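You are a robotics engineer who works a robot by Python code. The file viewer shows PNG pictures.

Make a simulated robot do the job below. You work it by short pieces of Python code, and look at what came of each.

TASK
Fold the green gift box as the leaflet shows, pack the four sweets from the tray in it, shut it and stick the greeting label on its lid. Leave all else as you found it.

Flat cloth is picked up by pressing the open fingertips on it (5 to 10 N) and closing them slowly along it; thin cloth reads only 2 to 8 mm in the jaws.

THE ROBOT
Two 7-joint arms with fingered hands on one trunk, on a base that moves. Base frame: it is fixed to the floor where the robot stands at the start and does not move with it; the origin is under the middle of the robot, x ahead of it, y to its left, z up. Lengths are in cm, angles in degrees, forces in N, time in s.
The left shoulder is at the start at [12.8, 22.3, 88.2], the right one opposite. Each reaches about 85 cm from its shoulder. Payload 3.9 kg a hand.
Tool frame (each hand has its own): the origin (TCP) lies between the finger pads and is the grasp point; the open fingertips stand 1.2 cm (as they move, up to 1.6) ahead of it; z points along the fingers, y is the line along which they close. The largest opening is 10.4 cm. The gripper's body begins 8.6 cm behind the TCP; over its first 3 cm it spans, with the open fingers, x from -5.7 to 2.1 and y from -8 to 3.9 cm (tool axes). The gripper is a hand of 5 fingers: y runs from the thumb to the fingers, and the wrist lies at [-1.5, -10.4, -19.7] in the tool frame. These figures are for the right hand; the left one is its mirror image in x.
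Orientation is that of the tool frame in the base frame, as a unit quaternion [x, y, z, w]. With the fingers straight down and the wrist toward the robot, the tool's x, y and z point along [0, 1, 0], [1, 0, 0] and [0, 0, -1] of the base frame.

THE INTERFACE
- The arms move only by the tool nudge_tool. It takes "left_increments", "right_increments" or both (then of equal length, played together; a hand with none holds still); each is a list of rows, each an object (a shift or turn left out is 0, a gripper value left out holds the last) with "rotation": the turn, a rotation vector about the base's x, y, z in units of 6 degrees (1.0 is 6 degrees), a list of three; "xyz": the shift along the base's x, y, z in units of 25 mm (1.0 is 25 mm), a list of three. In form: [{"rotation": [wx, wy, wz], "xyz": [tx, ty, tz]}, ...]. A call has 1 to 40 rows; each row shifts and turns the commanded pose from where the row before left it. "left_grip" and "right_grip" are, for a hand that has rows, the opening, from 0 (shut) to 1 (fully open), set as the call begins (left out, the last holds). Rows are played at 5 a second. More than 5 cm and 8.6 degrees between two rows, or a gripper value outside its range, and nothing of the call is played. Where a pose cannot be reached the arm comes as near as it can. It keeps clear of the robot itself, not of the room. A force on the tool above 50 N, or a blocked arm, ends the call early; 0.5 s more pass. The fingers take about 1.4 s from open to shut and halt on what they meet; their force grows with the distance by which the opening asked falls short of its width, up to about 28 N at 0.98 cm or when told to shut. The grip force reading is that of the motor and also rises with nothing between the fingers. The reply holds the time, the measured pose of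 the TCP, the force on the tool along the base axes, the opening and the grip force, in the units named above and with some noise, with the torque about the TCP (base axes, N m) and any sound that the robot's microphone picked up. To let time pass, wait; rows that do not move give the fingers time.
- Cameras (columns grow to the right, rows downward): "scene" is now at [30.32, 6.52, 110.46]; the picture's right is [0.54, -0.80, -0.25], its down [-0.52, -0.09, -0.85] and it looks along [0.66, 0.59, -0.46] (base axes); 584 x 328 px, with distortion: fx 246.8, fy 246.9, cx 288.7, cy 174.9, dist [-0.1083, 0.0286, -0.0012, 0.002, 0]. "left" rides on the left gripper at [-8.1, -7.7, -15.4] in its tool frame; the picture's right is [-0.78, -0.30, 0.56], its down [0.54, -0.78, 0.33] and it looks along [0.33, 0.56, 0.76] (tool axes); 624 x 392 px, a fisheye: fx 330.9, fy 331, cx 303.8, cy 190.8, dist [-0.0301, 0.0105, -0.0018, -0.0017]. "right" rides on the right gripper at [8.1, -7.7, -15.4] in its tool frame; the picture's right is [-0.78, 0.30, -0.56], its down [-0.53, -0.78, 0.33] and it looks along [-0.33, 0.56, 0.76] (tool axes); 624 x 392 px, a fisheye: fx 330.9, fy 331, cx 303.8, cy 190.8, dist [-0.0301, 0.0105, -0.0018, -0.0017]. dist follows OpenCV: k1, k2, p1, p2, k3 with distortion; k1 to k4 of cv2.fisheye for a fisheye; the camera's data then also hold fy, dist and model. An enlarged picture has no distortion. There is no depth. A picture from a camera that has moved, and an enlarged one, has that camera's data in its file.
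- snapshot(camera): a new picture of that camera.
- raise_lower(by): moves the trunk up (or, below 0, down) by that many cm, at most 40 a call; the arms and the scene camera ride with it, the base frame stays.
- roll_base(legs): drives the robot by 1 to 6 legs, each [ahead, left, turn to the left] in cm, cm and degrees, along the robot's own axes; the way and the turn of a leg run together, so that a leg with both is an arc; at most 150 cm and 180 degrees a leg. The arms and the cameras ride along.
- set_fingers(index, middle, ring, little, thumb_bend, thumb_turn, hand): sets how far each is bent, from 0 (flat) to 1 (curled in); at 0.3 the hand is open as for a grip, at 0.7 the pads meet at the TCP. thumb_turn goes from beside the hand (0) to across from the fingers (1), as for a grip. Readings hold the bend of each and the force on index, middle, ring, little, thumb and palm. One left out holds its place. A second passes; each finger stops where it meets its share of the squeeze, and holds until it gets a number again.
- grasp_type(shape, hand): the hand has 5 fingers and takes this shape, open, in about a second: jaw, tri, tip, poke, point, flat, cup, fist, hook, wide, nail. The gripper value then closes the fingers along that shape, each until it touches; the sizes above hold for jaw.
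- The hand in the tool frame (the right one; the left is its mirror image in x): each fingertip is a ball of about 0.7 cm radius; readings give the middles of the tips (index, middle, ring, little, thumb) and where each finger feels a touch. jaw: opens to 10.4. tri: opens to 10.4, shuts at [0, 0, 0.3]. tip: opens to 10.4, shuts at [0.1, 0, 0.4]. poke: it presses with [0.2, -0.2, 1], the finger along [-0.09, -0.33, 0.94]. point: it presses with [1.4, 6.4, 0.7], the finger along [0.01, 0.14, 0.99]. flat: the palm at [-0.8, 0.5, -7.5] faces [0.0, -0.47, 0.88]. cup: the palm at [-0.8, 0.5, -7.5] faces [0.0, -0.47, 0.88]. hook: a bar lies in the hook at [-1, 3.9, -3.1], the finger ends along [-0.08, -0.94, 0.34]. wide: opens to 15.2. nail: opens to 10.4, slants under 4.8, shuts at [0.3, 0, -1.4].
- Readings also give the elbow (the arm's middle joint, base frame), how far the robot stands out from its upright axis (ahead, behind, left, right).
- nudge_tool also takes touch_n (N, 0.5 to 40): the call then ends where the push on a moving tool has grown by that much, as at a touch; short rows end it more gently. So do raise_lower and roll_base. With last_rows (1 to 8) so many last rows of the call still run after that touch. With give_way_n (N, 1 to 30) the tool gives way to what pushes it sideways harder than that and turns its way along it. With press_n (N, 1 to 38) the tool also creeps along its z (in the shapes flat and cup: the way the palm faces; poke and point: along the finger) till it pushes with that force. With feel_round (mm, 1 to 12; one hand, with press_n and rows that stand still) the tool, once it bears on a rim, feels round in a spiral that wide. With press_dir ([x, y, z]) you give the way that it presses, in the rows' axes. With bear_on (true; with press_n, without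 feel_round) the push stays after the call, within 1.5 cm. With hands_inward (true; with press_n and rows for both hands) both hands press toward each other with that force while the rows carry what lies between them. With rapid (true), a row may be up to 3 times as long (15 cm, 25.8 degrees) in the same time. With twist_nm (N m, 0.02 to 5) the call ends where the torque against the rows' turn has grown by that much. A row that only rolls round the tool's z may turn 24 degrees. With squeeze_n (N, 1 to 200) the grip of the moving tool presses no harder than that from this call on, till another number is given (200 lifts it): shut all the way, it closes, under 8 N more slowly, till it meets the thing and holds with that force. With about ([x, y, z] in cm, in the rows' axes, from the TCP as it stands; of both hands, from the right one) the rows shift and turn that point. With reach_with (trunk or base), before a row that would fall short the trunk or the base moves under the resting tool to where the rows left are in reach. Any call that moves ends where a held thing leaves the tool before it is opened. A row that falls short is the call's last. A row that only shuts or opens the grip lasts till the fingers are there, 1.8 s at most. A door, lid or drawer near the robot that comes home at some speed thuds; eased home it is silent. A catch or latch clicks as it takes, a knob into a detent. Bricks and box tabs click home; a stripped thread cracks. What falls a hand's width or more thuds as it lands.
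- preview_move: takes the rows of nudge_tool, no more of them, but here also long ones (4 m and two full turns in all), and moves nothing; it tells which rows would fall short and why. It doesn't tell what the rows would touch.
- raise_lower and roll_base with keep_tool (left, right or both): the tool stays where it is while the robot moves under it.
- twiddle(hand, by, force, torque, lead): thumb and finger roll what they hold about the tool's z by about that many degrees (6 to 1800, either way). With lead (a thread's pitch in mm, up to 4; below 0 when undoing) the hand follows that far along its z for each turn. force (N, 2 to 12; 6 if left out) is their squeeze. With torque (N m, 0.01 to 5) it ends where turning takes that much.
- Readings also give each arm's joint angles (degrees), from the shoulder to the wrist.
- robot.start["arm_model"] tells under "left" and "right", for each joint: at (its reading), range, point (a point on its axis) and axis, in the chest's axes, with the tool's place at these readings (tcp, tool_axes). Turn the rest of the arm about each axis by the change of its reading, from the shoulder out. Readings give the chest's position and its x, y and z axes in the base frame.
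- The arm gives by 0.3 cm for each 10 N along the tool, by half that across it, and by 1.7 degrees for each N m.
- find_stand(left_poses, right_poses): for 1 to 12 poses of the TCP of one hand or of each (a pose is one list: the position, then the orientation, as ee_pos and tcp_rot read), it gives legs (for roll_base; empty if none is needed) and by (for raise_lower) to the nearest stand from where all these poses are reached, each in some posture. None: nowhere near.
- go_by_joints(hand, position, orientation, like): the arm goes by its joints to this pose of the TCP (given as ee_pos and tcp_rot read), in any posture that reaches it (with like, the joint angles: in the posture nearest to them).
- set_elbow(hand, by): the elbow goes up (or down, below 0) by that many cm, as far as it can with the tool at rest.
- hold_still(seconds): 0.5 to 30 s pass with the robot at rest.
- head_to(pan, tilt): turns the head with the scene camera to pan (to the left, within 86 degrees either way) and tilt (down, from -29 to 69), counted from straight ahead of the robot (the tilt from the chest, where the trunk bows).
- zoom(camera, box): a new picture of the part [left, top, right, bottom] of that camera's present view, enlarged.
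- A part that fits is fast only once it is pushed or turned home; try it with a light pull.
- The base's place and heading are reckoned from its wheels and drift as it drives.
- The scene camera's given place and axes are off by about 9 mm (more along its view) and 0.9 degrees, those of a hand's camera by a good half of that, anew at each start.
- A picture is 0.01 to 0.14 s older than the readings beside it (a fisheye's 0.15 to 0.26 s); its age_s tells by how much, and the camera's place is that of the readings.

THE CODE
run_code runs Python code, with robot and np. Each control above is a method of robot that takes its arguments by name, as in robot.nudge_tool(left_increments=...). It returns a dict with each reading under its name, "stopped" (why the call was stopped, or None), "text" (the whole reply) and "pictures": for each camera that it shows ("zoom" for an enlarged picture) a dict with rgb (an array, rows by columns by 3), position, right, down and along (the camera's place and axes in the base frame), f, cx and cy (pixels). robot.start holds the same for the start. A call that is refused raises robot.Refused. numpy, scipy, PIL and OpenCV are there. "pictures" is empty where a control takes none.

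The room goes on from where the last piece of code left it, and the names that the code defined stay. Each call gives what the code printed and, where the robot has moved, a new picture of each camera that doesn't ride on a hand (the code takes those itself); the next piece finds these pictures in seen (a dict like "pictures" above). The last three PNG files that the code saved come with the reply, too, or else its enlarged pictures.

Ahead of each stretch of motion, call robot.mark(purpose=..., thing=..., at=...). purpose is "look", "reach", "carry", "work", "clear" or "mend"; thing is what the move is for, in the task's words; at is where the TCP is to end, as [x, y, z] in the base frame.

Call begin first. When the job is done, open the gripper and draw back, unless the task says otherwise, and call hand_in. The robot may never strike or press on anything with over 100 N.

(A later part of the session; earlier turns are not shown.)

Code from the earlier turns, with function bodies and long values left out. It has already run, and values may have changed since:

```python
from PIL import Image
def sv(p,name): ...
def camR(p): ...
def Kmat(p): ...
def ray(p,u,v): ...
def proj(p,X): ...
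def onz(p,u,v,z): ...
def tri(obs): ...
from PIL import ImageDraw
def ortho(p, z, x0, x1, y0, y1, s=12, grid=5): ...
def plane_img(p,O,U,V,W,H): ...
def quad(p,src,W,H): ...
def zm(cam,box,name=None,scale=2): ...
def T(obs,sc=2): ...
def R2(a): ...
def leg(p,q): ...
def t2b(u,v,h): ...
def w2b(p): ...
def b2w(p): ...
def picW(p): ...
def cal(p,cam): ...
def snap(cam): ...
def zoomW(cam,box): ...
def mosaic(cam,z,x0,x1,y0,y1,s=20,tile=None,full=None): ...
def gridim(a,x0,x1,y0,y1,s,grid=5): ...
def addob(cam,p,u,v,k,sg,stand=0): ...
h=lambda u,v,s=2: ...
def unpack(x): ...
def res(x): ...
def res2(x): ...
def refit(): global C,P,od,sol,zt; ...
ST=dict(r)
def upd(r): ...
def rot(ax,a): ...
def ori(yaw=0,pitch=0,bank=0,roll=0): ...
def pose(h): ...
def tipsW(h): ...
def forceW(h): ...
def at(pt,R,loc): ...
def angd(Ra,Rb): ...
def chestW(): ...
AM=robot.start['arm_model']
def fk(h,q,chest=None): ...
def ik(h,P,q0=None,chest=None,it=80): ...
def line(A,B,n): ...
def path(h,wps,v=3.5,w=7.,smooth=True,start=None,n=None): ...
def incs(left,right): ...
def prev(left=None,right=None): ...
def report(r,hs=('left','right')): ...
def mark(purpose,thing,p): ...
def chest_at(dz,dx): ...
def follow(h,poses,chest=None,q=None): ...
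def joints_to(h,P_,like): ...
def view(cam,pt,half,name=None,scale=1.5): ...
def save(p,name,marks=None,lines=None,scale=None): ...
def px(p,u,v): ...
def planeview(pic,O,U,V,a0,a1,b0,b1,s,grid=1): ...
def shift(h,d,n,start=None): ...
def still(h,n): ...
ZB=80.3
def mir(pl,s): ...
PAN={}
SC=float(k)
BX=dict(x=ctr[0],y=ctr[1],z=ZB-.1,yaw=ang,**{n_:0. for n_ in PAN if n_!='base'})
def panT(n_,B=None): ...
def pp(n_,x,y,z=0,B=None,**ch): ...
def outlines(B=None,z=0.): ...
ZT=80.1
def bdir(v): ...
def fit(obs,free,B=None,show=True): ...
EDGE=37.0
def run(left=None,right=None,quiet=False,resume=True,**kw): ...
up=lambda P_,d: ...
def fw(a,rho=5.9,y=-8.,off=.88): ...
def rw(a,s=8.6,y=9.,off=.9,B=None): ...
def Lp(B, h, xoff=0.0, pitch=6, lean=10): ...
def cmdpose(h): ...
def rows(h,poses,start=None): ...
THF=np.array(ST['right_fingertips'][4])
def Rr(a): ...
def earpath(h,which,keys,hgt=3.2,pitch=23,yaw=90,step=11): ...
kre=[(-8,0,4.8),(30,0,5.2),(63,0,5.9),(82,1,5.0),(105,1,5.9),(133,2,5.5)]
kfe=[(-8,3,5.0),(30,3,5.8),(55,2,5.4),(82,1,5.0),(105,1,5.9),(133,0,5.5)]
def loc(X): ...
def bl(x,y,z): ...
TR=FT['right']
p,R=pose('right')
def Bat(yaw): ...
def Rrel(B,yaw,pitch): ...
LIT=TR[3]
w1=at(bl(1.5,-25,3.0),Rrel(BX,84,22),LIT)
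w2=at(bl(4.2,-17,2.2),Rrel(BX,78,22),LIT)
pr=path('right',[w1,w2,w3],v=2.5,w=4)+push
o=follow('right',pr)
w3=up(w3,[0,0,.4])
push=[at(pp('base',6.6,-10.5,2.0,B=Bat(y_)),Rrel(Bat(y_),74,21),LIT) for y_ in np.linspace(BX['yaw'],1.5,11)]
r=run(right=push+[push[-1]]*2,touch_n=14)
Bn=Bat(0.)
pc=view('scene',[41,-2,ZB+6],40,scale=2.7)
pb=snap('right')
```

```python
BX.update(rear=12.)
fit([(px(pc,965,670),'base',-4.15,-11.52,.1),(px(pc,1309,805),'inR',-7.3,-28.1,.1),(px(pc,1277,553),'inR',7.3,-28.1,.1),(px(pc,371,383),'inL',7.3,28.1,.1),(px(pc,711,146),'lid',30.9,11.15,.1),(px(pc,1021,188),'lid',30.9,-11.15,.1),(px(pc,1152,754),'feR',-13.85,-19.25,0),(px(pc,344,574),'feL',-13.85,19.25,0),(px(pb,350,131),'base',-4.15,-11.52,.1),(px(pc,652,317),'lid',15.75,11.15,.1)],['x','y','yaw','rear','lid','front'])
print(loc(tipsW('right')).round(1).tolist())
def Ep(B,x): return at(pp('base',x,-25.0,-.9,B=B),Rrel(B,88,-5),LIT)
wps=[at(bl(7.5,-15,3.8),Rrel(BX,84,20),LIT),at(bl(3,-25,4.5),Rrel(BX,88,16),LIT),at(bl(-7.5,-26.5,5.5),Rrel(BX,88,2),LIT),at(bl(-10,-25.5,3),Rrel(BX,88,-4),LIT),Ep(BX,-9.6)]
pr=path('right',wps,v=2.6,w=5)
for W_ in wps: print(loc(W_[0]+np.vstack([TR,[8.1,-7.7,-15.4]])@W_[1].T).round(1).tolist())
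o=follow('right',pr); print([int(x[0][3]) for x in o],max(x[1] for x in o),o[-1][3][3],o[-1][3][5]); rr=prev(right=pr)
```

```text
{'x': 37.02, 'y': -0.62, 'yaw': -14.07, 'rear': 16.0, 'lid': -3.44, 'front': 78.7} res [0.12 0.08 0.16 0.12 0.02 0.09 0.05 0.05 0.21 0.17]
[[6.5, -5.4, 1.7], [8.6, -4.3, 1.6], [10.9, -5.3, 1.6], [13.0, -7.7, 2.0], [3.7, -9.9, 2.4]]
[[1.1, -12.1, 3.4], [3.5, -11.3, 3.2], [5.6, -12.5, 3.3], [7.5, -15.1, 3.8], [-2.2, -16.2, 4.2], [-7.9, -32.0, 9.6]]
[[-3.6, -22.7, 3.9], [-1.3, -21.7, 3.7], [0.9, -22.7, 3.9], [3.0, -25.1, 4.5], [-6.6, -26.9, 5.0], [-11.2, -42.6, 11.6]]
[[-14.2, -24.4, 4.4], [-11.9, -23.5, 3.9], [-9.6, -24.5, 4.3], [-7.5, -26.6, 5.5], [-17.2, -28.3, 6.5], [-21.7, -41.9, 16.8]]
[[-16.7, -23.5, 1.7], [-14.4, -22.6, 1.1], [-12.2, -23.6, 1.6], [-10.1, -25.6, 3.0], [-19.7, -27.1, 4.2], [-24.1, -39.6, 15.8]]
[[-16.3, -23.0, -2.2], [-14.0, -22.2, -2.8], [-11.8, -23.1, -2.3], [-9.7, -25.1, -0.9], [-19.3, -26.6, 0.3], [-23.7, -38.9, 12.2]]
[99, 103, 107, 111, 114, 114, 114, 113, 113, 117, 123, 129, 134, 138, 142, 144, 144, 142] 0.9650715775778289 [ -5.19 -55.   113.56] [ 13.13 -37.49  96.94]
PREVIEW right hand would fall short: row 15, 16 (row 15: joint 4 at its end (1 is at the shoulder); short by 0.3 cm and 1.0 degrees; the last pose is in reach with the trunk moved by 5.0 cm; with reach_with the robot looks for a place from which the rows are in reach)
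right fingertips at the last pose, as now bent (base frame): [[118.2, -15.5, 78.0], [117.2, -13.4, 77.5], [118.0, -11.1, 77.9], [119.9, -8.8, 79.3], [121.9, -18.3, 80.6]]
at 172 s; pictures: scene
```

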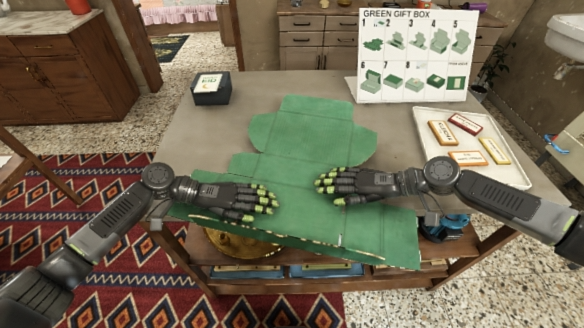

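```python
def Ep(B,x): return at(pp('base',x,-25.0,-.9,B=B),ori(98,-3),LIT)
wps=[at(bl(7.5,-15,3.8),Rrel(BX,92,20),LIT),at(bl(3,-25,4.5),ori(86,16),LIT),at(bl(-6.5,-26.5,5.0),ori(96,4),LIT),at(bl(-10,-25.5,3),ori(98,-2),LIT),Ep(BX,-9.6)]
pr=path('right',wps,v=2.6,w=5)
for W_ in wps: print(loc(W_[0]+np.vstack([TR,[8.1,-7.7,-15.4]])@W_[1].T).round(1).tolist())
rr=prev(right=pr)
assert 'every row is in reach' in rr['text']
mark('mend','green gift box: front edge of the right flap',wps[-1][0])
r=run(right=pr); print(ST['right_joint angles'])
pc=view('scene',[41,-2,ZB+6],44,scale=2.7); pb=snap('right')
save(pc,'c.png',tipsW('right'),lines=outlines(dict(BX,rear=45))); save(pb,'b.png',lines=outlines(dict(BX,rear=45)),scale=2)
```

```text
[[0.7, -13.1, 3.4], [3.0, -11.9, 3.2], [5.3, -12.8, 3.3], [7.5, -15.1, 3.8], [-1.9, -17.6, 4.2], [-5.4, -34.0, 9.6]]
[[-4.0, -24.1, 3.9], [-1.9, -22.6, 3.7], [0.5, -23.2, 3.9], [3.0, -25.1, 4.5], [-6.0, -28.9, 5.0], [-7.2, -45.2, 11.6]]
[[-13.6, -27.0, 4.0], [-11.7, -25.3, 3.5], [-9.3, -25.4, 3.9], [-6.5, -26.6, 5.0], [-14.8, -31.8, 5.9], [-13.8, -46.4, 15.7]]
[[-17.0, -26.4, 1.8], [-15.2, -24.6, 1.2], [-12.8, -24.6, 1.7], [-10.1, -25.6, 3.0], [-18.2, -31.0, 4.1], [-17.0, -44.6, 15.3]]
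[[-16.6, -25.9, -2.2], [-14.8, -24.1, -2.7], [-12.4, -24.1, -2.2], [-9.7, -25.1, -0.9], [-17.8, -30.5, 0.3], [-16.7, -43.8, 11.7]]
PREVIEW every row is in reach
right fingertips at the last pose, as now bent (base frame): [[121.0, -15.6, 78.0], [119.2, -14.1, 77.6], [119.0, -11.7, 78.0], [119.9, -8.8, 79.3], [125.6, -16.6, 80.6]]
t 175.5 stopped: None
  >> left_still pressing with: 24
  >> left_touch: [[-1.08, 9.41, -1.97], [1.12, 10.48, -1.48], [3.31, 9.45, -2.0], [5.44, 7.27, -3.2], [-2.08, 0.11, -6.85]]
  >> right joints allow a turn about the tool's z of: [40.0, -150.0]
  >> stops so far: 1, the hardest at 54 N
  right p [ 17.24 -31.06  76.2 ] z [ 0.01 -0.06 -1.  ] y [-0.14  0.99 -0.06] F [-0.6  -0.23 -0.6 ] w 0.02 ff [0.0, 0.1, 0.1, 0.1, 0.0, 0.0]
[48.9, 95.1, -73.3, 129.0, 110.3, -52.5, -79.6]
at 176 s; pictures: scene, c.png, b.png
```

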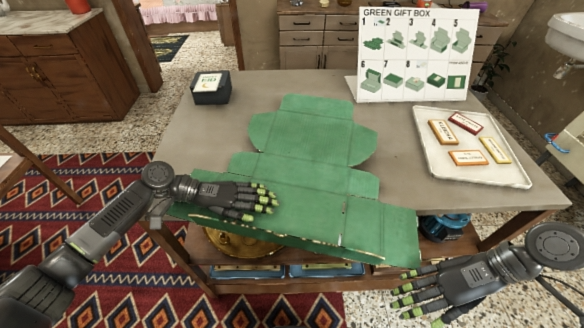

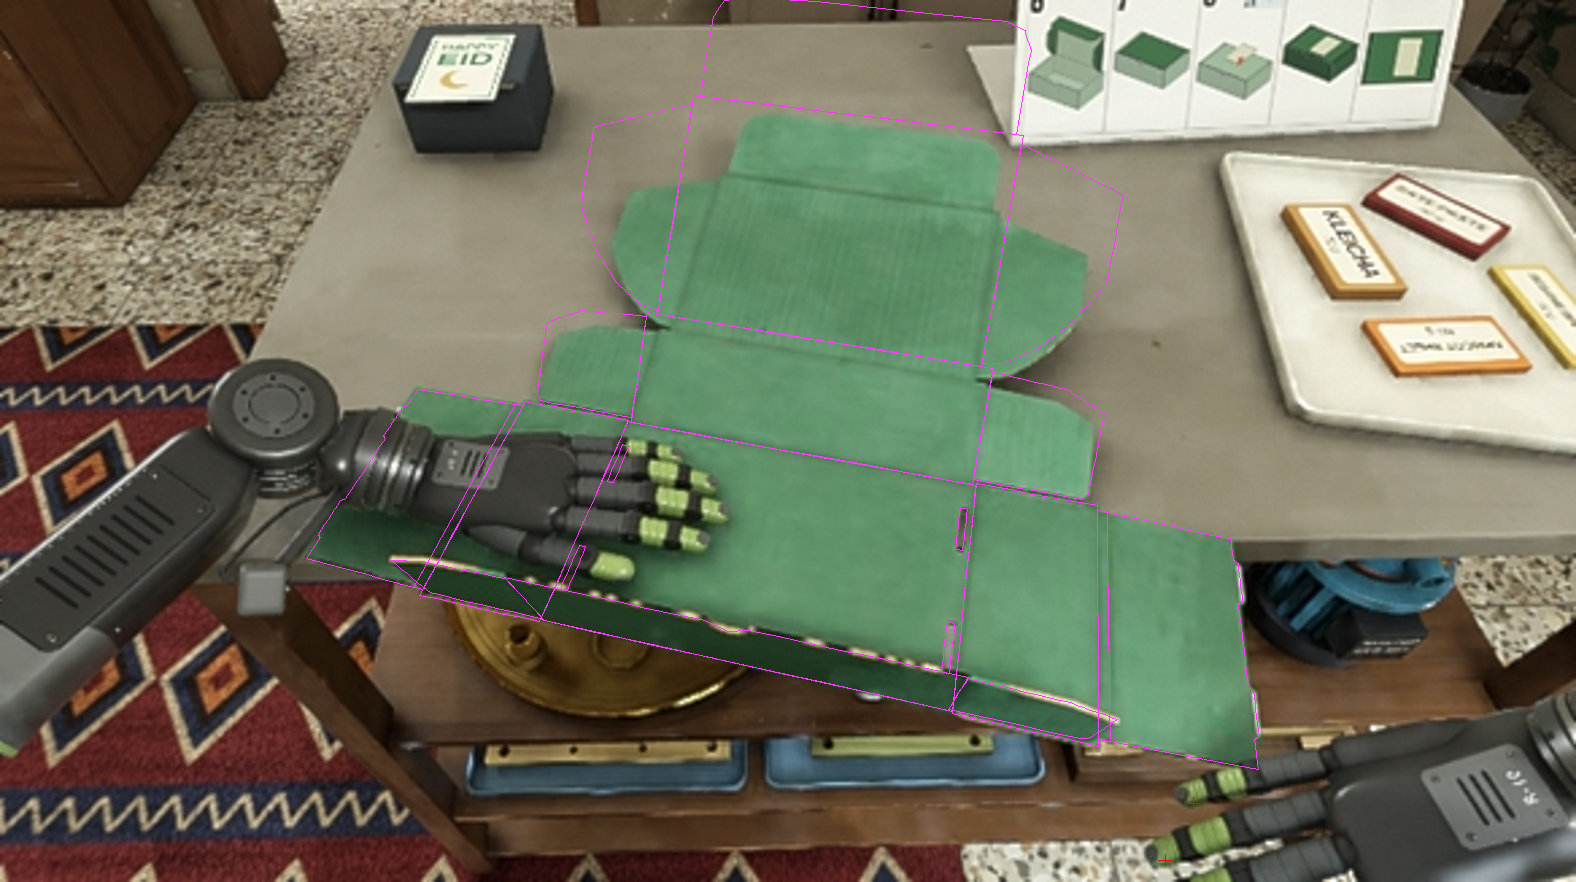

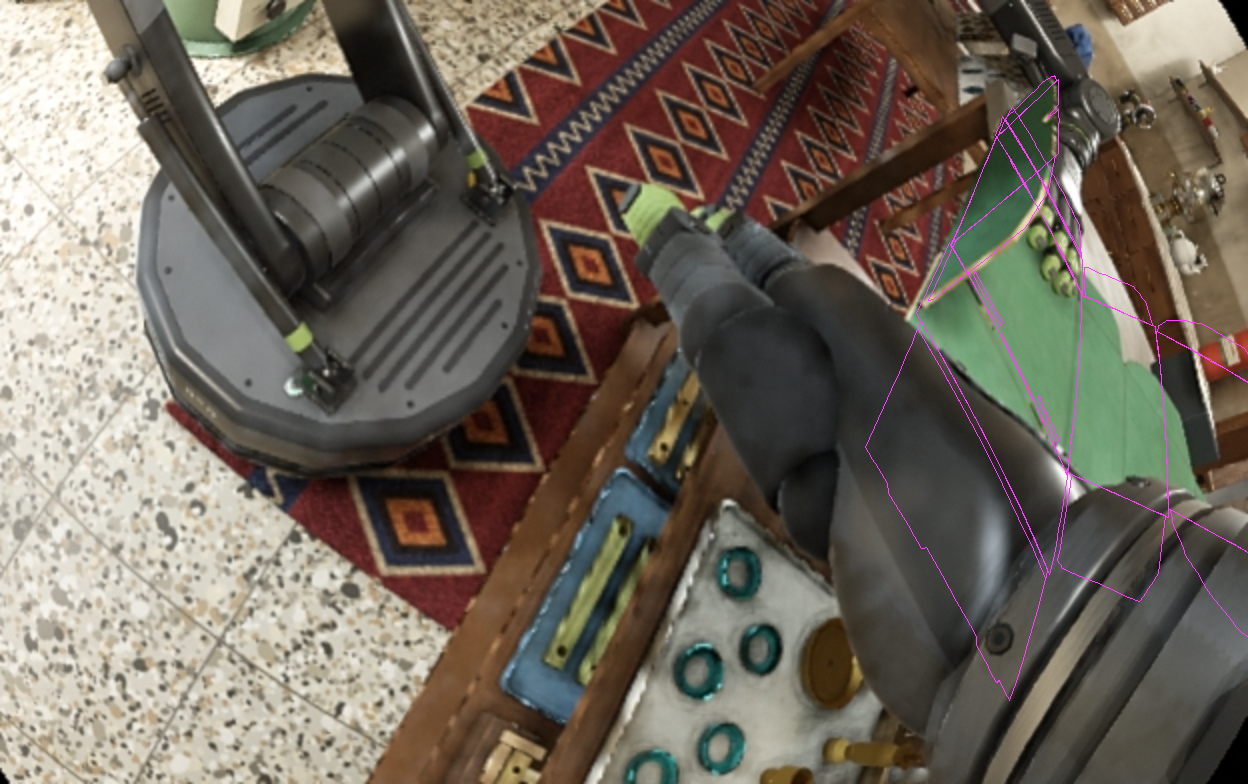

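```python
push=[Ep(Bat(y_),-8.25) for y_ in np.linspace(BX['yaw'],1.0,11)]
mark('mend','green gift box: turn it back onto the table',push[-1][0])
r=run(right=line(pose('right'),push[0],2)+push[1:]+[push[-1]],touch_n=12)
Bn=Bat(0.5); Bn['rear']=17
pc=view('scene',[46,-2,ZB+2],40,scale=2.7)
save(pc,'c.png',lines=outlines(Bn))
```

```text
t 181.0 stopped: None
  >> left_still pressing with: 24
  >> left_touch: [[-1.18, 9.36, -1.95], [1.04, 10.43, -1.45], [3.33, 9.57, -1.99], [5.48, 7.26, -3.13], [-2.08, 0.01, -6.86]]
  >> right_touch: [-, -, -, [-5.92, 6.34, -4.58], -]
  >> right joints allow a turn about the tool's z of: [50.0, -140.0]
  >> stops so far: 1, the hardest at 54 N
  right p [ 28.3  -34.49  76.03] z [ 0.01 -0.05 -1.  ] y [-0.15  0.99 -0.05] F [-3.54  2.4   1.  ] w 0.02 ff [0.0, 0.0, 0.0, 4.5, 0.0, 0.0]
at 181 s; pictures: scene, c.png
```

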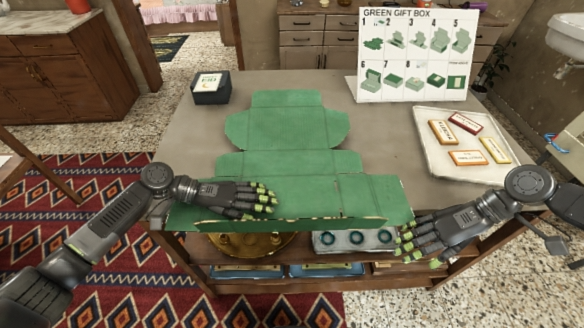

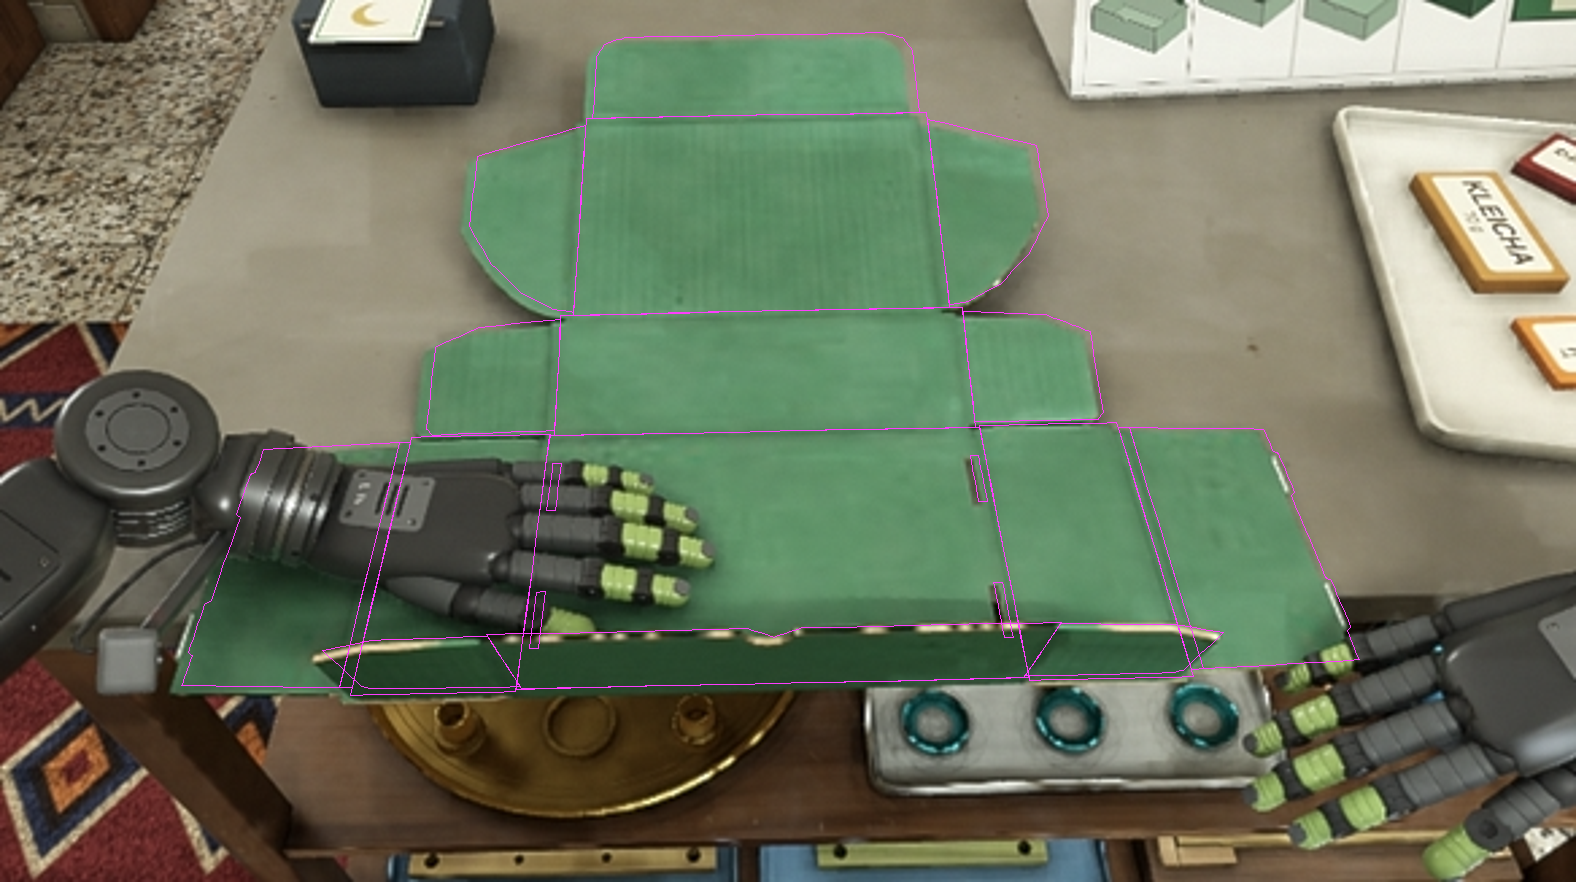

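```python
BX.update(Bn)
fit([(px(pc,974,481),'base',4.15,-11.52,.1),(px(pc,1263,431),'inR',7.3,-28.1,.1),(px(pc,171,692),'inL',-7.3,28.1,.1),(px(pc,583,122),'lid',30.9,11.15,.1),(px(pc,921,116),'lid',30.9,-11.15,.1),(px(pc,1221,636),'feR',-13.85,-19.25,0),(px(pc,314,659),'feL',-13.85,19.25,0),(px(pc,558,318),'lid',15.75,11.15,.1),(px(pc,942,311),'lid',15.75,-11.15,.1),(px(pc,344,701),'sideL',-8,19.95,.1)],['x','y','yaw','rear','lid','front'])
MCP=np.array([[1.0,3.1,-7.7],[-1.1,3.5,-7.6],[-3.0,3.1,-7.8],[-4.7,2.3,-8.3]])
def seg(a,b,r0,r1,n,nm): return [(np.array(a)+(np.array(b)-np.array(a))*t,r0+(r1-r0)*t,nm) for t in np.linspace(0,1,n)]
def body():
    S=[]
    for x in(.6,-1.6,-3.9): S+=seg([x,1.9,-8.2],[-1.5+(x+1.6)*.75,-3.8,-12.0],1.55,1.75,5,'palm')
    S+=seg([-1.5,-6.2,-14.0],[-1.5,-8,-16.5],3.3,3.4,2,'ring')+[(np.array([-1.5,-10.4,-19.7]),4.9,'wrist')]
    S+=seg([1.5,-7.6,-15.9],[7,-7.9,-16],.7,.7,5,'stalk')+[(np.array([8.4,-8.2,-16.1]),2.1,'cam')]
    return S
def flatmodel(T):
    S=body()
    for i,nm in enumerate(('index','middle','ringf','little')): S+=seg(MCP[i],T[i],.95,.72,9,nm)
    S+=seg([1.3,-2.6,-9.7],[3.4,1.1,-7.6],1.45,1.15,4,'thenar')+seg([3.4,1.1,-7.6],[4.1,3.7,-5.8],1.1,.9,4,'thumb')+seg([4.1,3.7,-5.8],T[4],.9,.78,3,'thumbtip')
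    return S
def pack(S,h): return (np.array([s[0] for s in S])*([1,1,1] if h=='right' else [-1,1,1]),np.array([s[1] for s in S]),[s[2] for s in S])
FM={h_:pack(flatmodel(TR),h_) for h_ in('left','right')}
from matplotlib.path import Path as MPath
def pdist(C,n_,B):
    R,t=panT(n_,B); L=(C-t)@R; poly=np.array(PAN[n_][3])*SC; ins=MPath(poly).contains_points(L[:,:2])
    a=poly;b=np.roll(poly,-1,0); d=b-a; u=np.clip(((L[:,None,:2]-a)*d).sum(2)/(d*d).sum(1),0,1)
    e=np.linalg.norm(L[:,None,:2]-a-u[...,None]*d,axis=2).min(1); e[ins]=0
    return np.hypot(e,L[:,2])-.1,L[:,2],ins
def clear(M,P_,B=None,lim=.6,table=True):
    B=B or BX; C=P_[0]+M[0]@P_[1].T; out={}
    for n_ in PAN:
        d,z,ins=pdist(C,n_,B); d=d-M[1]; i=int(d.argmin())
        if d[i]<lim: out[n_]=(M[2][i],round(float(d[i]),1),'in' if z[i]>0 else 'out')
    if table:
        dx=np.maximum(EDGE-C[:,0],0); dy=np.maximum(C[:,1]-38,0); dz=C[:,2]-ZT; dz=np.where(dz>0,dz,np.minimum(dz+3,0)*0)
        d=np.sqrt(dx**2+dy**2+dz**2)-M[1]; i=int(d.argmin())
        if d[i]<lim: out['table']=(M[2][i],round(float(d[i]),1))
    return out
def drawhand(name,pic,Ms):
    im=Image.open(name); d=ImageDraw.Draw(im); s=pic['scale']
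    for M,P_ in Ms:
        C=P_[0]+M[0]@P_[1].T; uv=(proj(pic,C)+.5)*s; rr=M[1]*pic['f']*s/((C-pic['position'])@pic['along'])
        for (u,v),q in zip(uv,rr):
            if 0<q<500: d.ellipse([u-q,v-q,u+q,v+q],outline=(255,200,0))
    im.save(name)
save(pc,'c.png'); drawhand('c.png',pc,[(FM[h_],pose(h_)) for h_ in FM])
print(clear(FM['left'],pose('left')),clear(FM['right'],pose('right')))
```

```text
{'x': 40.27, 'y': -0.47, 'yaw': 0.7, 'rear': 16.56, 'lid': -3.48, 'front': 79.0} res [0.08 0.17 0.06 0.25 0.03 0.14 0.04 0.51 0.15 0.1 ]
Traceback (most recent call last):
  File "code70", line 19, in <module>
    from matplotlib.path import Path as MPath
ModuleNotFoundError: No module named 'matplotlib'
at 181 s; pictures: none, as the robot has not moved
```

```python
import inspect
print(BX)
print(pose('left')[0], pose('right')[0])
print(tipsW('left')); print(tipsW('right'))
pc=snap('scene'); save(pc,'a.png',lines=outlines(BX),scale=2)
```

```text
{'x': 40.27150203279544, 'y': -0.46934937083850564, 'z': 80.2, 'yaw': 0.6985817582546224, 'front': 78.9994907079115, 'rear': 16.557545665881317, 'lid': -3.476348228267223, 'tuck': 0.0, 'feL': 0.529186801288903, 'reL': -2.5877588735791446, 'dustL': 0.0, 'sideL': 0.0, 'spineL': 0.0, 'inL': 0.0, 'feR': -0.057296955867422124, 'reR': 0, 'dustR': 0.0, 'sideR': 0, 'spineR': 0.0, 'inR': 0.0, 'tip': 0}
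<lambda> (P_, d)
[38.62 11.34 74.17] [ 28.3  -34.49  76.03]
[[37.16  3.97 80.95]
 [39.42  2.84 80.89]
 [41.68  3.82 80.73]
 [43.96  6.09 80.83]
 [34.84  8.58 81.15]]
[[ 25.71 -25.09  77.97]
 [ 27.65 -23.74  77.49]
 [ 30.06 -24.31  77.91]
 [ 32.46 -26.02  79.31]
 [ 23.52 -29.21  80.43]]
at 181 s; pictures: a.png
```

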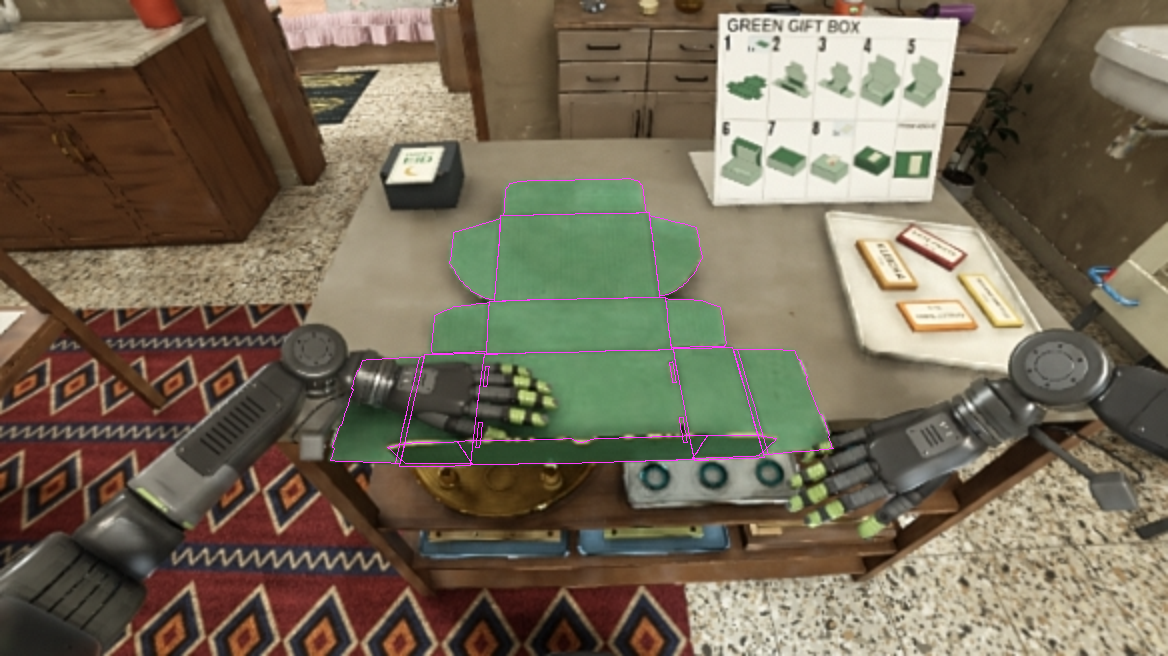

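```python
import cv2
def pdist(Pts,n_,B):
    R,t=panT(n_,B); L=(Pts-t)@R; poly=np.array(PAN[n_][3],float)*SC
    q=L[:,:2]; d=np.full(len(q),1e9); ins=np.zeros(len(q),bool)
    for a,b in zip(poly,np.roll(poly,-1,0)):
        e=b-a; u=np.clip(((q-a)@e)/(e@e),0,1); d=np.minimum(d,np.linalg.norm(q-a-u[:,None]*e,axis=1))
        c=((a[1]>q[:,1])!=(b[1]>q[:,1]))&(q[:,0]<(b[0]-a[0])*(q[:,1]-a[1])/(b[1]-a[1]+1e-12)+a[0]); ins^=c
    d[ins]=0
    return np.hypot(d,L[:,2])-.1,L
def boxd(P,lo,hi):
    return np.linalg.norm(np.maximum(np.maximum(np.array(lo)-P,P-np.array(hi)),0),axis=1)
def balls(M,P_): return P_[0]+M[0]@P_[1].T
def clear(M,P_,B=None,thr=.8,other=None,skip=()):
    B=B or BX; X=balls(M,P_); out=[]
    for n_ in PAN:
        if n_ in skip: continue
        d,L=pdist(X,n_,B); d=d-M[1]; i=d.argmin()
        if d[i]<thr: out.append('%s/%s %.1f%s'%(n_,M[2][i],d[i],'+' if L[i,2]>0 else '-'))
    for nm,lo,hi in(('table',[37,-70,76],[106,38,80.1]),('tray',[47,-65,80],[85,-34.5,82.5])):
        d=boxd(X,lo,hi)-M[1]; i=d.argmin()
        if d[i]<thr: out.append('%s/%s %.1f'%(nm,M[2][i],d[i]))
    if other:
        Y=balls(*other); D=np.linalg.norm(X[:,None]-Y[None],axis=2)-M[1][:,None]-other[0][1][None]; i,j=np.unravel_index(D.argmin(),D.shape)
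        if D[i,j]<thr+1: out.append('other %s/%s %.1f'%(other[0][2][j],M[2][i],D[i,j]))
    return out
def drawhand(pic,items,name,scale=1.5,B=None):
    im=cv2.resize(np.ascontiguousarray(pic['rgb']),None,fx=scale,fy=scale,interpolation=cv2.INTER_CUBIC)
    for M,P_ in items:
        for X,r in zip(balls(M,P_),M[1]):
            u=np.array(proj(pic,X)); o,d=ray(pic,*u); s=np.cross(d,[0,0,1.]); s/=np.linalg.norm(s); rr=np.linalg.norm(np.array(proj(pic,X+s*r))-u)
            cv2.circle(im,tuple(int(round(x)) for x in (u+.5)*scale-.5),int(round(rr*scale)),(255,0,255),1)
    from PIL import Image; Image.fromarray(im).save(name)
pz=view('scene',np.array([34,-18,82]),26,'b.png',1)
drawhand(pz,[(FM['right'],pose('right')),(FM['left'],pose('left'))],'a.png',2)
print(clear(FM['right'],pose('right'))); print(clear(FM['left'],pose('left')))
print(ST['right_joint angles'],ST['left_joint angles'],ST['left_still pressing with'])
```

```text
Traceback (most recent call last):
  File "code74", line 35, in <module>
    drawhand(pz,[(FM['right'],pose('right')),(FM['left'],pose('left'))],'a.png',2)
    ~~~~~~~~^^^^^^^^^^^^^^^^^^^^^^^^^^^^^^^^^^^^^^^^^^^^^^^^^^^^^^^^^^^^^^^^^^^^^^
  File "code74", line 31, in drawhand
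    u=np.array(proj(pic,X)); o,d=ray(pic,*u); s=np.cross(d,[0,0,1.]); s/=np.linalg.norm(s); rr=np.linalg.norm(np.array(proj(pic,X+s*r))-u)
                                 ~~~^^^^^^^^
TypeError: ray() missing 1 required positional argument: 'v'
at 181 s; pictures: b.png
```

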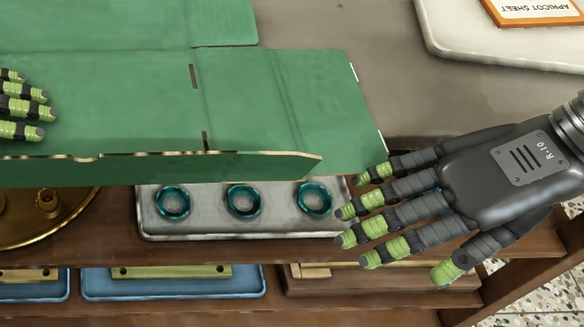

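```python
from PIL import Image
def pj(pic,X): return np.array(proj(pic,X)).reshape(-1)[:2]
def drawhand(pic,items,name,scale=1.5):
    im=cv2.resize(np.ascontiguousarray(pic['rgb']),None,fx=scale,fy=scale,interpolation=cv2.INTER_CUBIC)
    for M,P_ in items:
        for X,r in zip(balls(M,P_),M[1]):
            u=pj(pic,X); o,d=ray(pic,u[0],u[1]); s=np.cross(d,[0,0,1.]); s/=np.linalg.norm(s); rr=np.linalg.norm(pj(pic,X+s*r)-u)
            cv2.circle(im,tuple(int(round(x)) for x in (u+.5)*scale-.5),int(round(rr*scale)),(255,0,255),1)
    Image.fromarray(im).save(name)
pz=view('scene',np.array([32,-32,82]),32)
drawhand(pz,[(FM['right'],pose('right'))],'a.png',2)
print(clear(FM['right'],pose('right'))); print(clear(FM['left'],pose('left')))
print(ST['right_joint angles'],ST['left_joint angles'],ST['left_still pressing with'])
```

```text
['inR/little -0.1+']
['base/ringf -0.3+', 'sideL/thenar -0.2+', 'spineL/thenar 0.4+', 'inL/ring 0.0+', 'table/ringf -0.1']
[54.2, 79.9, -66.4, 105.8, 113.5, -68.1, -84.3] [40.5, 41.0, -44.4, 85.2, 114.8, -67.1, -79.0] 24
at 181 s; pictures: a.png
```

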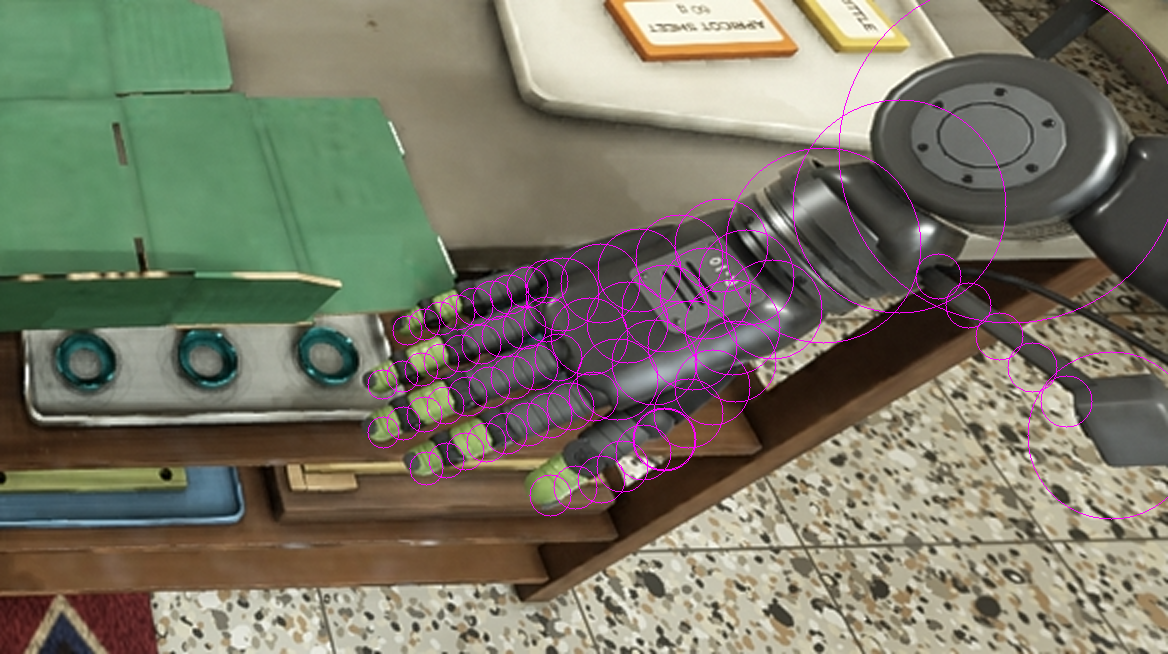

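```python
MID=TR[1]
def need(M,P_,a0,B=None,pans=('rear','lid','reR','dustR','tuck')):
    B=B or BX; X=balls(M,P_)
    for a in np.arange(a0,150,.5):
        Bn=dict(B,rear=a); worst=None
        for n_ in pans:
            d,L=pdist(X,n_,Bn); d=d-M[1]; i=d.argmin()
            if d[i]<0 and (worst is None or d[i]<worst[0]): worst=(d[i],n_,M[2][i],L[i])
        if worst is None: break
        last=worst
    return a,(last[1:] if a>a0 else None)
def fine(P,start,k=3):
    out=[]
    for a,b in zip([start]+P,P): out+=line(a,b,k)
    return out
p0,R0=pose('right')
W=[(p0+[-1.6,-.3,.6],R0),(p0+[-1.5,-1.5,5.5],ori(94,3)),
   at([42,-26,85.0],ori(76,10),THF),
   at([54.0,-23.0,82.0],ori(61,15,0),THF)]
def oB(y,p,b): return ori(y,p)@rot(np.array([0,np.cos(np.radians(28)),np.sin(np.radians(28))]),b)
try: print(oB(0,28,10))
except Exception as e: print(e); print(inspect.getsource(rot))
for b in(-10,10):
    R=oB(62,15,b); print(b,(TR-TR[1])@R.T)
print(chestW(), fk('right',ST['right_joint angles'])[2])
```

```text
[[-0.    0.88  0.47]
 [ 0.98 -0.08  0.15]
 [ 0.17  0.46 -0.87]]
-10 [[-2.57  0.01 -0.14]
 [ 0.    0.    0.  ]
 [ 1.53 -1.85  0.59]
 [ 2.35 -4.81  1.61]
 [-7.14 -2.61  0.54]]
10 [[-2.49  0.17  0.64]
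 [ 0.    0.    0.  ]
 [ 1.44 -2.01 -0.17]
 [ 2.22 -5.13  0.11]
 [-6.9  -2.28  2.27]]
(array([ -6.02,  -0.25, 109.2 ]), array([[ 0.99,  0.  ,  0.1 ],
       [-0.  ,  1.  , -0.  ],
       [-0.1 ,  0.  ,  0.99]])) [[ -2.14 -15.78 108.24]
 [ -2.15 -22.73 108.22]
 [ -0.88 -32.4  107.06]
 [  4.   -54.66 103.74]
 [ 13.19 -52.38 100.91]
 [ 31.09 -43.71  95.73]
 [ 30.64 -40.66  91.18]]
at 181 s; pictures: none, as the robot has not moved
```

```python
print(AM['right']['range'],ST['stands out'],ST['robot x, y, heading'])
B82=dict(BX,rear=82)
def earp(h,which,keys,B,**k):
    global BX
    old=BX; BX=B
    try: return earpath(h,which,keys,**k)
    finally: BX=old
tests={'entry':at([56.5,-21,81.4],oB(66,16,-10),THF),'a45':at(rw(45,7,-8,.92),Rr(45),THF),'a118':at(rw(118,7,-8,.92),Rr(118),THF),
 're0':earp('right','re',kre,B82,hgt=1.9)[0],'re1':earp('right','re',kre,B82,hgt=1.9)[-1],'fe0':earp('right','fe',kfe,B82,hgt=1.9)[0],'fe1':earp('right','fe',kfe,B82,hgt=1.9)[-1],
 'under':at([35,-24,78.8],ori(80,10),LIT),'top':at([40,-8,89],ori(90,20),MID),'pinch0':(np.array([40,-11,87.]),ori(90,25)),'pinch1':(np.array([40,-12,83.]),ori(90,0)),'pinch2':(np.array([40,-12,83.]),ori(90,-15))}
c,Rc=chestW()
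for dx in(0,4,7):
    print('dx',dx); q=np.array(ST['right_joint angles'])
    for k,P_ in tests.items():
        q,e,ea,J=ik('right',P_,q,(c+[dx,0,0],Rc)); print('  %-7s'%k,np.round(q),round(e,1),round(ea,1),'elb',J[3])
    print('  left',np.round(ik('left',pose('left'),None,(c+[dx,0,0],Rc))[0]))
```

```text
[[-66.0, 170.0], [-23.0, 147.0], [-147.0, 147.0], [2.0, 144.0], [-164.0, 164.0], [-115.0, 115.0], [-172.0, 172.0]] [49.7, 42.6, 50.7, 61.0] [106.13, -40.18, 107.8]
dx 0
  entry   [ 62.  32. -38.  45.  97. -67. -84.] 0.0 0.0 elb [ 22.34 -38.95  93.57]
  a45     [ 61.  19. -32.  44.  96. -75. -79.] 0.0 0.0 elb [ 24.69 -32.41  91.99]
  a118    [ 60.  26. -40.  59. 104. -83. -78.] 0.0 0.0 elb [ 23.31 -35.73  92.09]
  re0     [ 64.  29. -37.  34. 105. -93. -98.] 0.0 0.0 elb [ 23.56 -37.45  94.09]
  re1     [ 40.  41. -32.  85. 107. -77. -74.] 0.0 0.0 elb [ 13.62 -43.4   88.18]
  fe0     [  1.  57.  -7. 111. 113. -73. -78.] 0.0 0.0 elb [ -1.75 -49.99  89.94]
  fe1     [ 35.  43. -29.  92. 106. -76. -71.] 0.0 0.0 elb [ 11.31 -44.51  87.68]
  under   [  1.  65.  -7. 109. 106. -66. -71.] 0.0 0.0 elb [ -1.4  -52.32  94.03]
  top     [ 45.  47. -33.  96. 108. -77. -61.] 0.0 0.0 elb [ 13.64 -45.96  91.23]
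  pinch0  [ 49.  40. -35.  97. 107. -74. -54.] 0.0 0.0 elb [ 16.65 -42.99  90.51]
  pinch1  [ 68.  43. -61.  99.  95. -74. -42.] 0.0 0.0 elb [ 20.59 -43.63  97.12]
  pinch2  [ 82.  38. -78.  99.  92. -77. -32.] 0.0 0.0 elb [ 24.03 -41.61 102.28]
  left [ 36.  36. -33.  85. 107. -74. -76.]
dx 4
  entry   [ 54.  40. -39.  62. 100. -63. -77.] 0.0 0.0 elb [ 22.32 -42.73  92.16]
  a45     [ 54.  26. -34.  62.  98. -71. -71.] 0.0 0.0 elb [ 25.25 -35.97  89.39]
  a118    [ 54.  31. -40.  73. 105. -80. -72.] 0.0 0.0 elb [ 24.35 -38.68  90.43]
  re0     [ 54.  37. -36.  54. 110. -89. -90.] 0.0 0.0 elb [ 22.96 -41.51  91.51]
  re1     [ 33.  45. -30.  94. 107. -74. -71.] 0.0 0.0 elb [ 14.31 -45.34  87.95]
  fe0     [-12.  58.   2. 118. 113. -71. -79.] 0.0 0.0 elb [ -1.58 -50.38  90.87]
  fe1     [ 27.  47. -26. 101. 106. -74. -69.] 0.0 0.0 elb [ 11.94 -46.11  87.51]
  under   [-15.  64.   7. 116. 105. -66. -71.] 0.0 0.0 elb [ -1.39 -52.26  94.26]
  top     [ 37.  51. -29. 106. 108. -75. -58.] 0.0 0.0 elb [ 14.53 -47.62  90.98]
  pinch0  [ 43.  44. -32. 107. 106. -71. -51.] 0.0 0.0 elb [ 17.97 -44.71  89.93]
  pinch1  [ 64.  47. -60. 109.  94. -72. -37.] 0.0 0.0 elb [ 22.64 -45.39  96.75]
  pinch2  [ 81.  42. -78. 108.  90. -76. -26.] 0.0 0.0 elb [ 26.7  -43.29 102.13]
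  left [ 29.  40. -32.  95. 107. -71. -74.]
dx 7
  entry   [ 50.  45. -39.  72. 101. -60. -73.] 0.0 0.0 elb [ 22.57 -45.08  91.98]
  a45     [ 49.  30. -34.  72.  99. -69. -66.] 0.0 0.0 elb [ 25.88 -38.17  88.3 ]
  a118    [ 50.  35. -39.  82. 106. -78. -68.] 0.0 0.0 elb [ 25.2  -40.51  89.58]
  re0     [ 48.  41. -34.  65. 111. -86. -86.] 0.0 0.0 elb [ 22.95 -43.57  90.46]
  re1     [ 27.  48. -27. 101. 107. -72. -70.] 0.0 0.0 elb [ 14.81 -46.55  87.95]
  fe0     [-21.  55.   9. 122. 111. -72. -80.] 0.0 0.0 elb [ -1.77 -49.82  90.92]
  fe1     [ 21.  50. -22. 107. 106. -72. -68.] 0.0 0.0 elb [ 12.38 -47.13  87.59]
  under   [-24.  58.  17. 120. 101. -71. -71.] 0.0 0.0 elb [ -1.94 -50.65  92.36]
  top     [ 31.  54. -25. 112. 108. -73. -57.] 0.0 0.0 elb [ 15.13 -48.67  90.93]
  pinch0  [ 39.  47. -30. 113. 106. -70. -48.] 0.0 0.0 elb [ 18.92 -45.86  89.65]
  pinch1  [ 62.  49. -59. 116.  92. -71. -33.] 0.0 0.0 elb [ 24.2  -46.52  96.52]
  pinch2  [ 80.  45. -78. 115.  89. -75. -22.] 0.0 0.0 elb [ 28.77 -44.33 101.99]
  left [ 24.  43. -31. 101. 107. -68. -72.]
at 181 s; pictures: none, as the robot has not moved
```

```python
p0,R0=pose('right')
W=[(p0+[-1.7,-.4,.8],R0),(p0+[-1.5,-1.8,5.8],ori(94,3)),at([38,-27.5,85.5],ori(80,11),THF),at([49.5,-25.0,84.2],oB(70,15,-6),THF)]
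P=path('right',W,v=3.3)
for x in P: 
    c_=clear(FM['right'],x,thr=.7)
    if c_: print(x[0],c_)
prev(right=P)
mark('mend','rear wall of the gift box',W[-1][0]+[6,0,0])
r=run(right=P)
if not r['stopped']:
    r=upd(robot.roll_base(legs=[[6,0,0]],keep_tool='left')); report(r)
    print(b2w([*r['robot x, y, heading'][:2],0]),r['robot x, y, heading'])
pc=snap('scene'); save(pc,'a.png',lines=outlines(BX),scale=2)
```

```text
PREVIEW every row is in reach
right fingertips at the last pose, as now bent (base frame): [[109.4, 21.9, 83.3], [108.4, 24.0, 83.4], [109.4, 26.2, 83.8], [111.9, 28.3, 84.6], [113.7, 18.8, 84.3]]
t 184.2 stopped: None
  >> left_still pressing with: 24
  >> left_touch: [[-1.2, 9.38, -2.1], [1.09, 10.42, -1.66], [3.28, 9.6, -2.15], [5.49, 7.25, -3.33], [-2.17, 0.1, -6.96]]
  >> right joints allow a turn about the tool's z of: [40.0, -100.0]
  >> stops so far: 1, the hardest at 54 N
  right p [ 52.64 -30.86  78.7 ] z [ 0.17  0.22 -0.96] y [0.29 0.92 0.26] F [ 0.99 -0.53 -0.4 ] w 0.02 ff [0.0, 0.1, 0.0, 0.0, 0.0, 0.0]
t 186.8 stopped: None
  >> left_still pressing with: 24
  >> left_touch: [[-1.06, 9.35, -2.0], [1.06, 10.44, -1.49], [3.41, 9.44, -2.06], [5.62, 7.33, -3.17], [-2.25, 0.07, -6.71]]
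  >> stops so far: 1, the hardest at 54 N
  left p [38.87 11.27 74.22] z [-0.06 -0.46 -0.89] y [-0.06 -0.88  0.46] F [ 3.77 -0.37 22.2 ] w 9.61 ff [2.0, 5.0, 2.7, 1.7, 10.3, 0.0]
  right p [ 58.87 -30.94  79.  ] z [ 0.17  0.21 -0.96] y [0.29 0.92 0.26] F [0.22 0.03 0.5 ] w 0.02 ff [0.1, 0.0, 0.0, 0.0, 0.0, 0.0]
[ 2.09 -0.13  0.  ] [104.43, -34.28, 107.7]
at 187 s; pictures: scene, a.png
```

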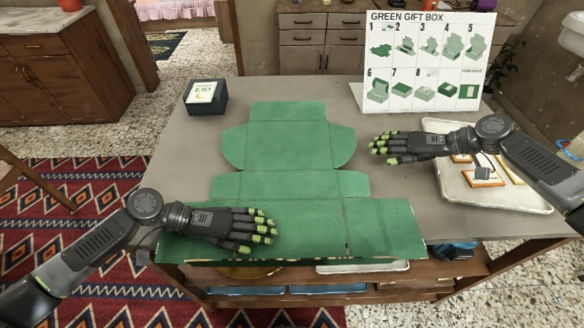

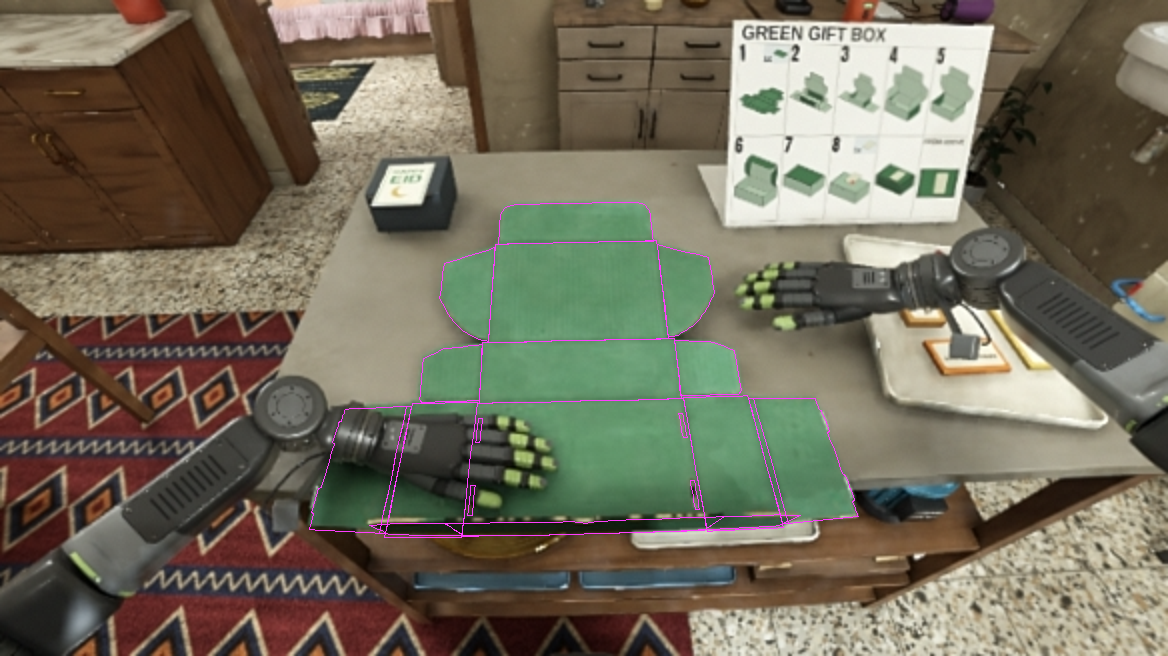

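```python
pr=snap('right'); save(pr,'a.png',lines=outlines(BX),scale=2)
W=[at([57.2,-22.0,81.7],oB(72,16,-9),THF),at([57.6,-17.5,81.5],oB(74,17,-9),THF),at([57.3,-13.5,82.0],oB(76,19,-9),THF),
   at(rw(32,7.3,-10.2,.92),oB(78,22,-8),THF),at(rw(48,7,-9,.92),oB(83,24,-4),THF)]+[at(rw(a,7,-8.5,.92),ori(np.interp(a,[60,95],[86,94]),24),THF) for a in(62,76,90,103,116)]
P=path('right',W,v=1.6,w=4); a=16.5
fo=follow('right',P)
for x,f_ in zip(P,fo):
    a,c_=need(FM['right'],x,16.5); print(np.round(x[0]+x[1]@THF,1),a,c_,[s for s in clear(FM['right'],x,dict(BX,rear=a),thr=.45) if 'table' in s or 'tray' in s or 'side' in s],round(f_[0][3]))
```

```text
[ 56.4 -24.6  83.7] 16.5 None [] 67
[ 56.8 -23.9  82.8] 16.5 None [] 66
[ 57.  -23.1  82.2] 16.5 None [] 65
[ 57.2 -22.1  81.7] 16.5 None ['table/index 0.2'] 65
[ 57.4 -21.   81.6] 16.5 None ['table/index 0.1'] 65
[ 57.5 -19.7  81.5] 16.5 None ['table/index 0.1'] 65
[ 57.6 -18.2  81.5] 16.5 None ['table/index 0.1'] 66
[ 57.6 -16.7  81.5] 18.5 ('dustR', 'middle', array([ 21.92, -18.62,  -0.59])) ['table/index 0.2'] 67
[ 57.4 -15.2  81.7] 22.5 ('dustR', 'middle', array([ 21.7 , -18.06,  -0.92])) ['table/index 0.4'] 67
[ 57.3 -13.7  82. ] 25.5 ('dustR', 'middle', array([ 21.53, -17.57,  -0.94])) [] 68
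[ 56.8 -12.4  82.4] 31.5 ('dustR', 'palm', array([ 19.25, -17.57,  -1.15])) [] 70
[ 55.7 -11.2  82.9] 39.5 ('reR', 'thenar', array([ 15.47, -16.38,  -1.19])) [] 73
[ 54.7 -10.2  83.6] 47.0 ('reR', 'thenar', array([ 15.13, -15.42,  -1.2 ])) [] 74
[53.9 -9.5 84.6] 54.0 ('reR', 'thenar', array([ 15.29, -14.71,  -1.21])) [] 73
[53.1 -9.  85.4] 16.5 None [] 73
[52.  -8.9 86.2] 16.5 None [] 73
[50.7 -8.9 86.9] 16.5 None [] 75
[49.4 -8.9 87.2] 16.5 None [] 77
[48.2 -8.9 87.3] 16.5 None [] 79
[47.1 -8.9 87.2] 16.5 None [] 82
[46.  -8.9 86.9] 16.5 None [] 85
at 187 s; pictures: a.png
```

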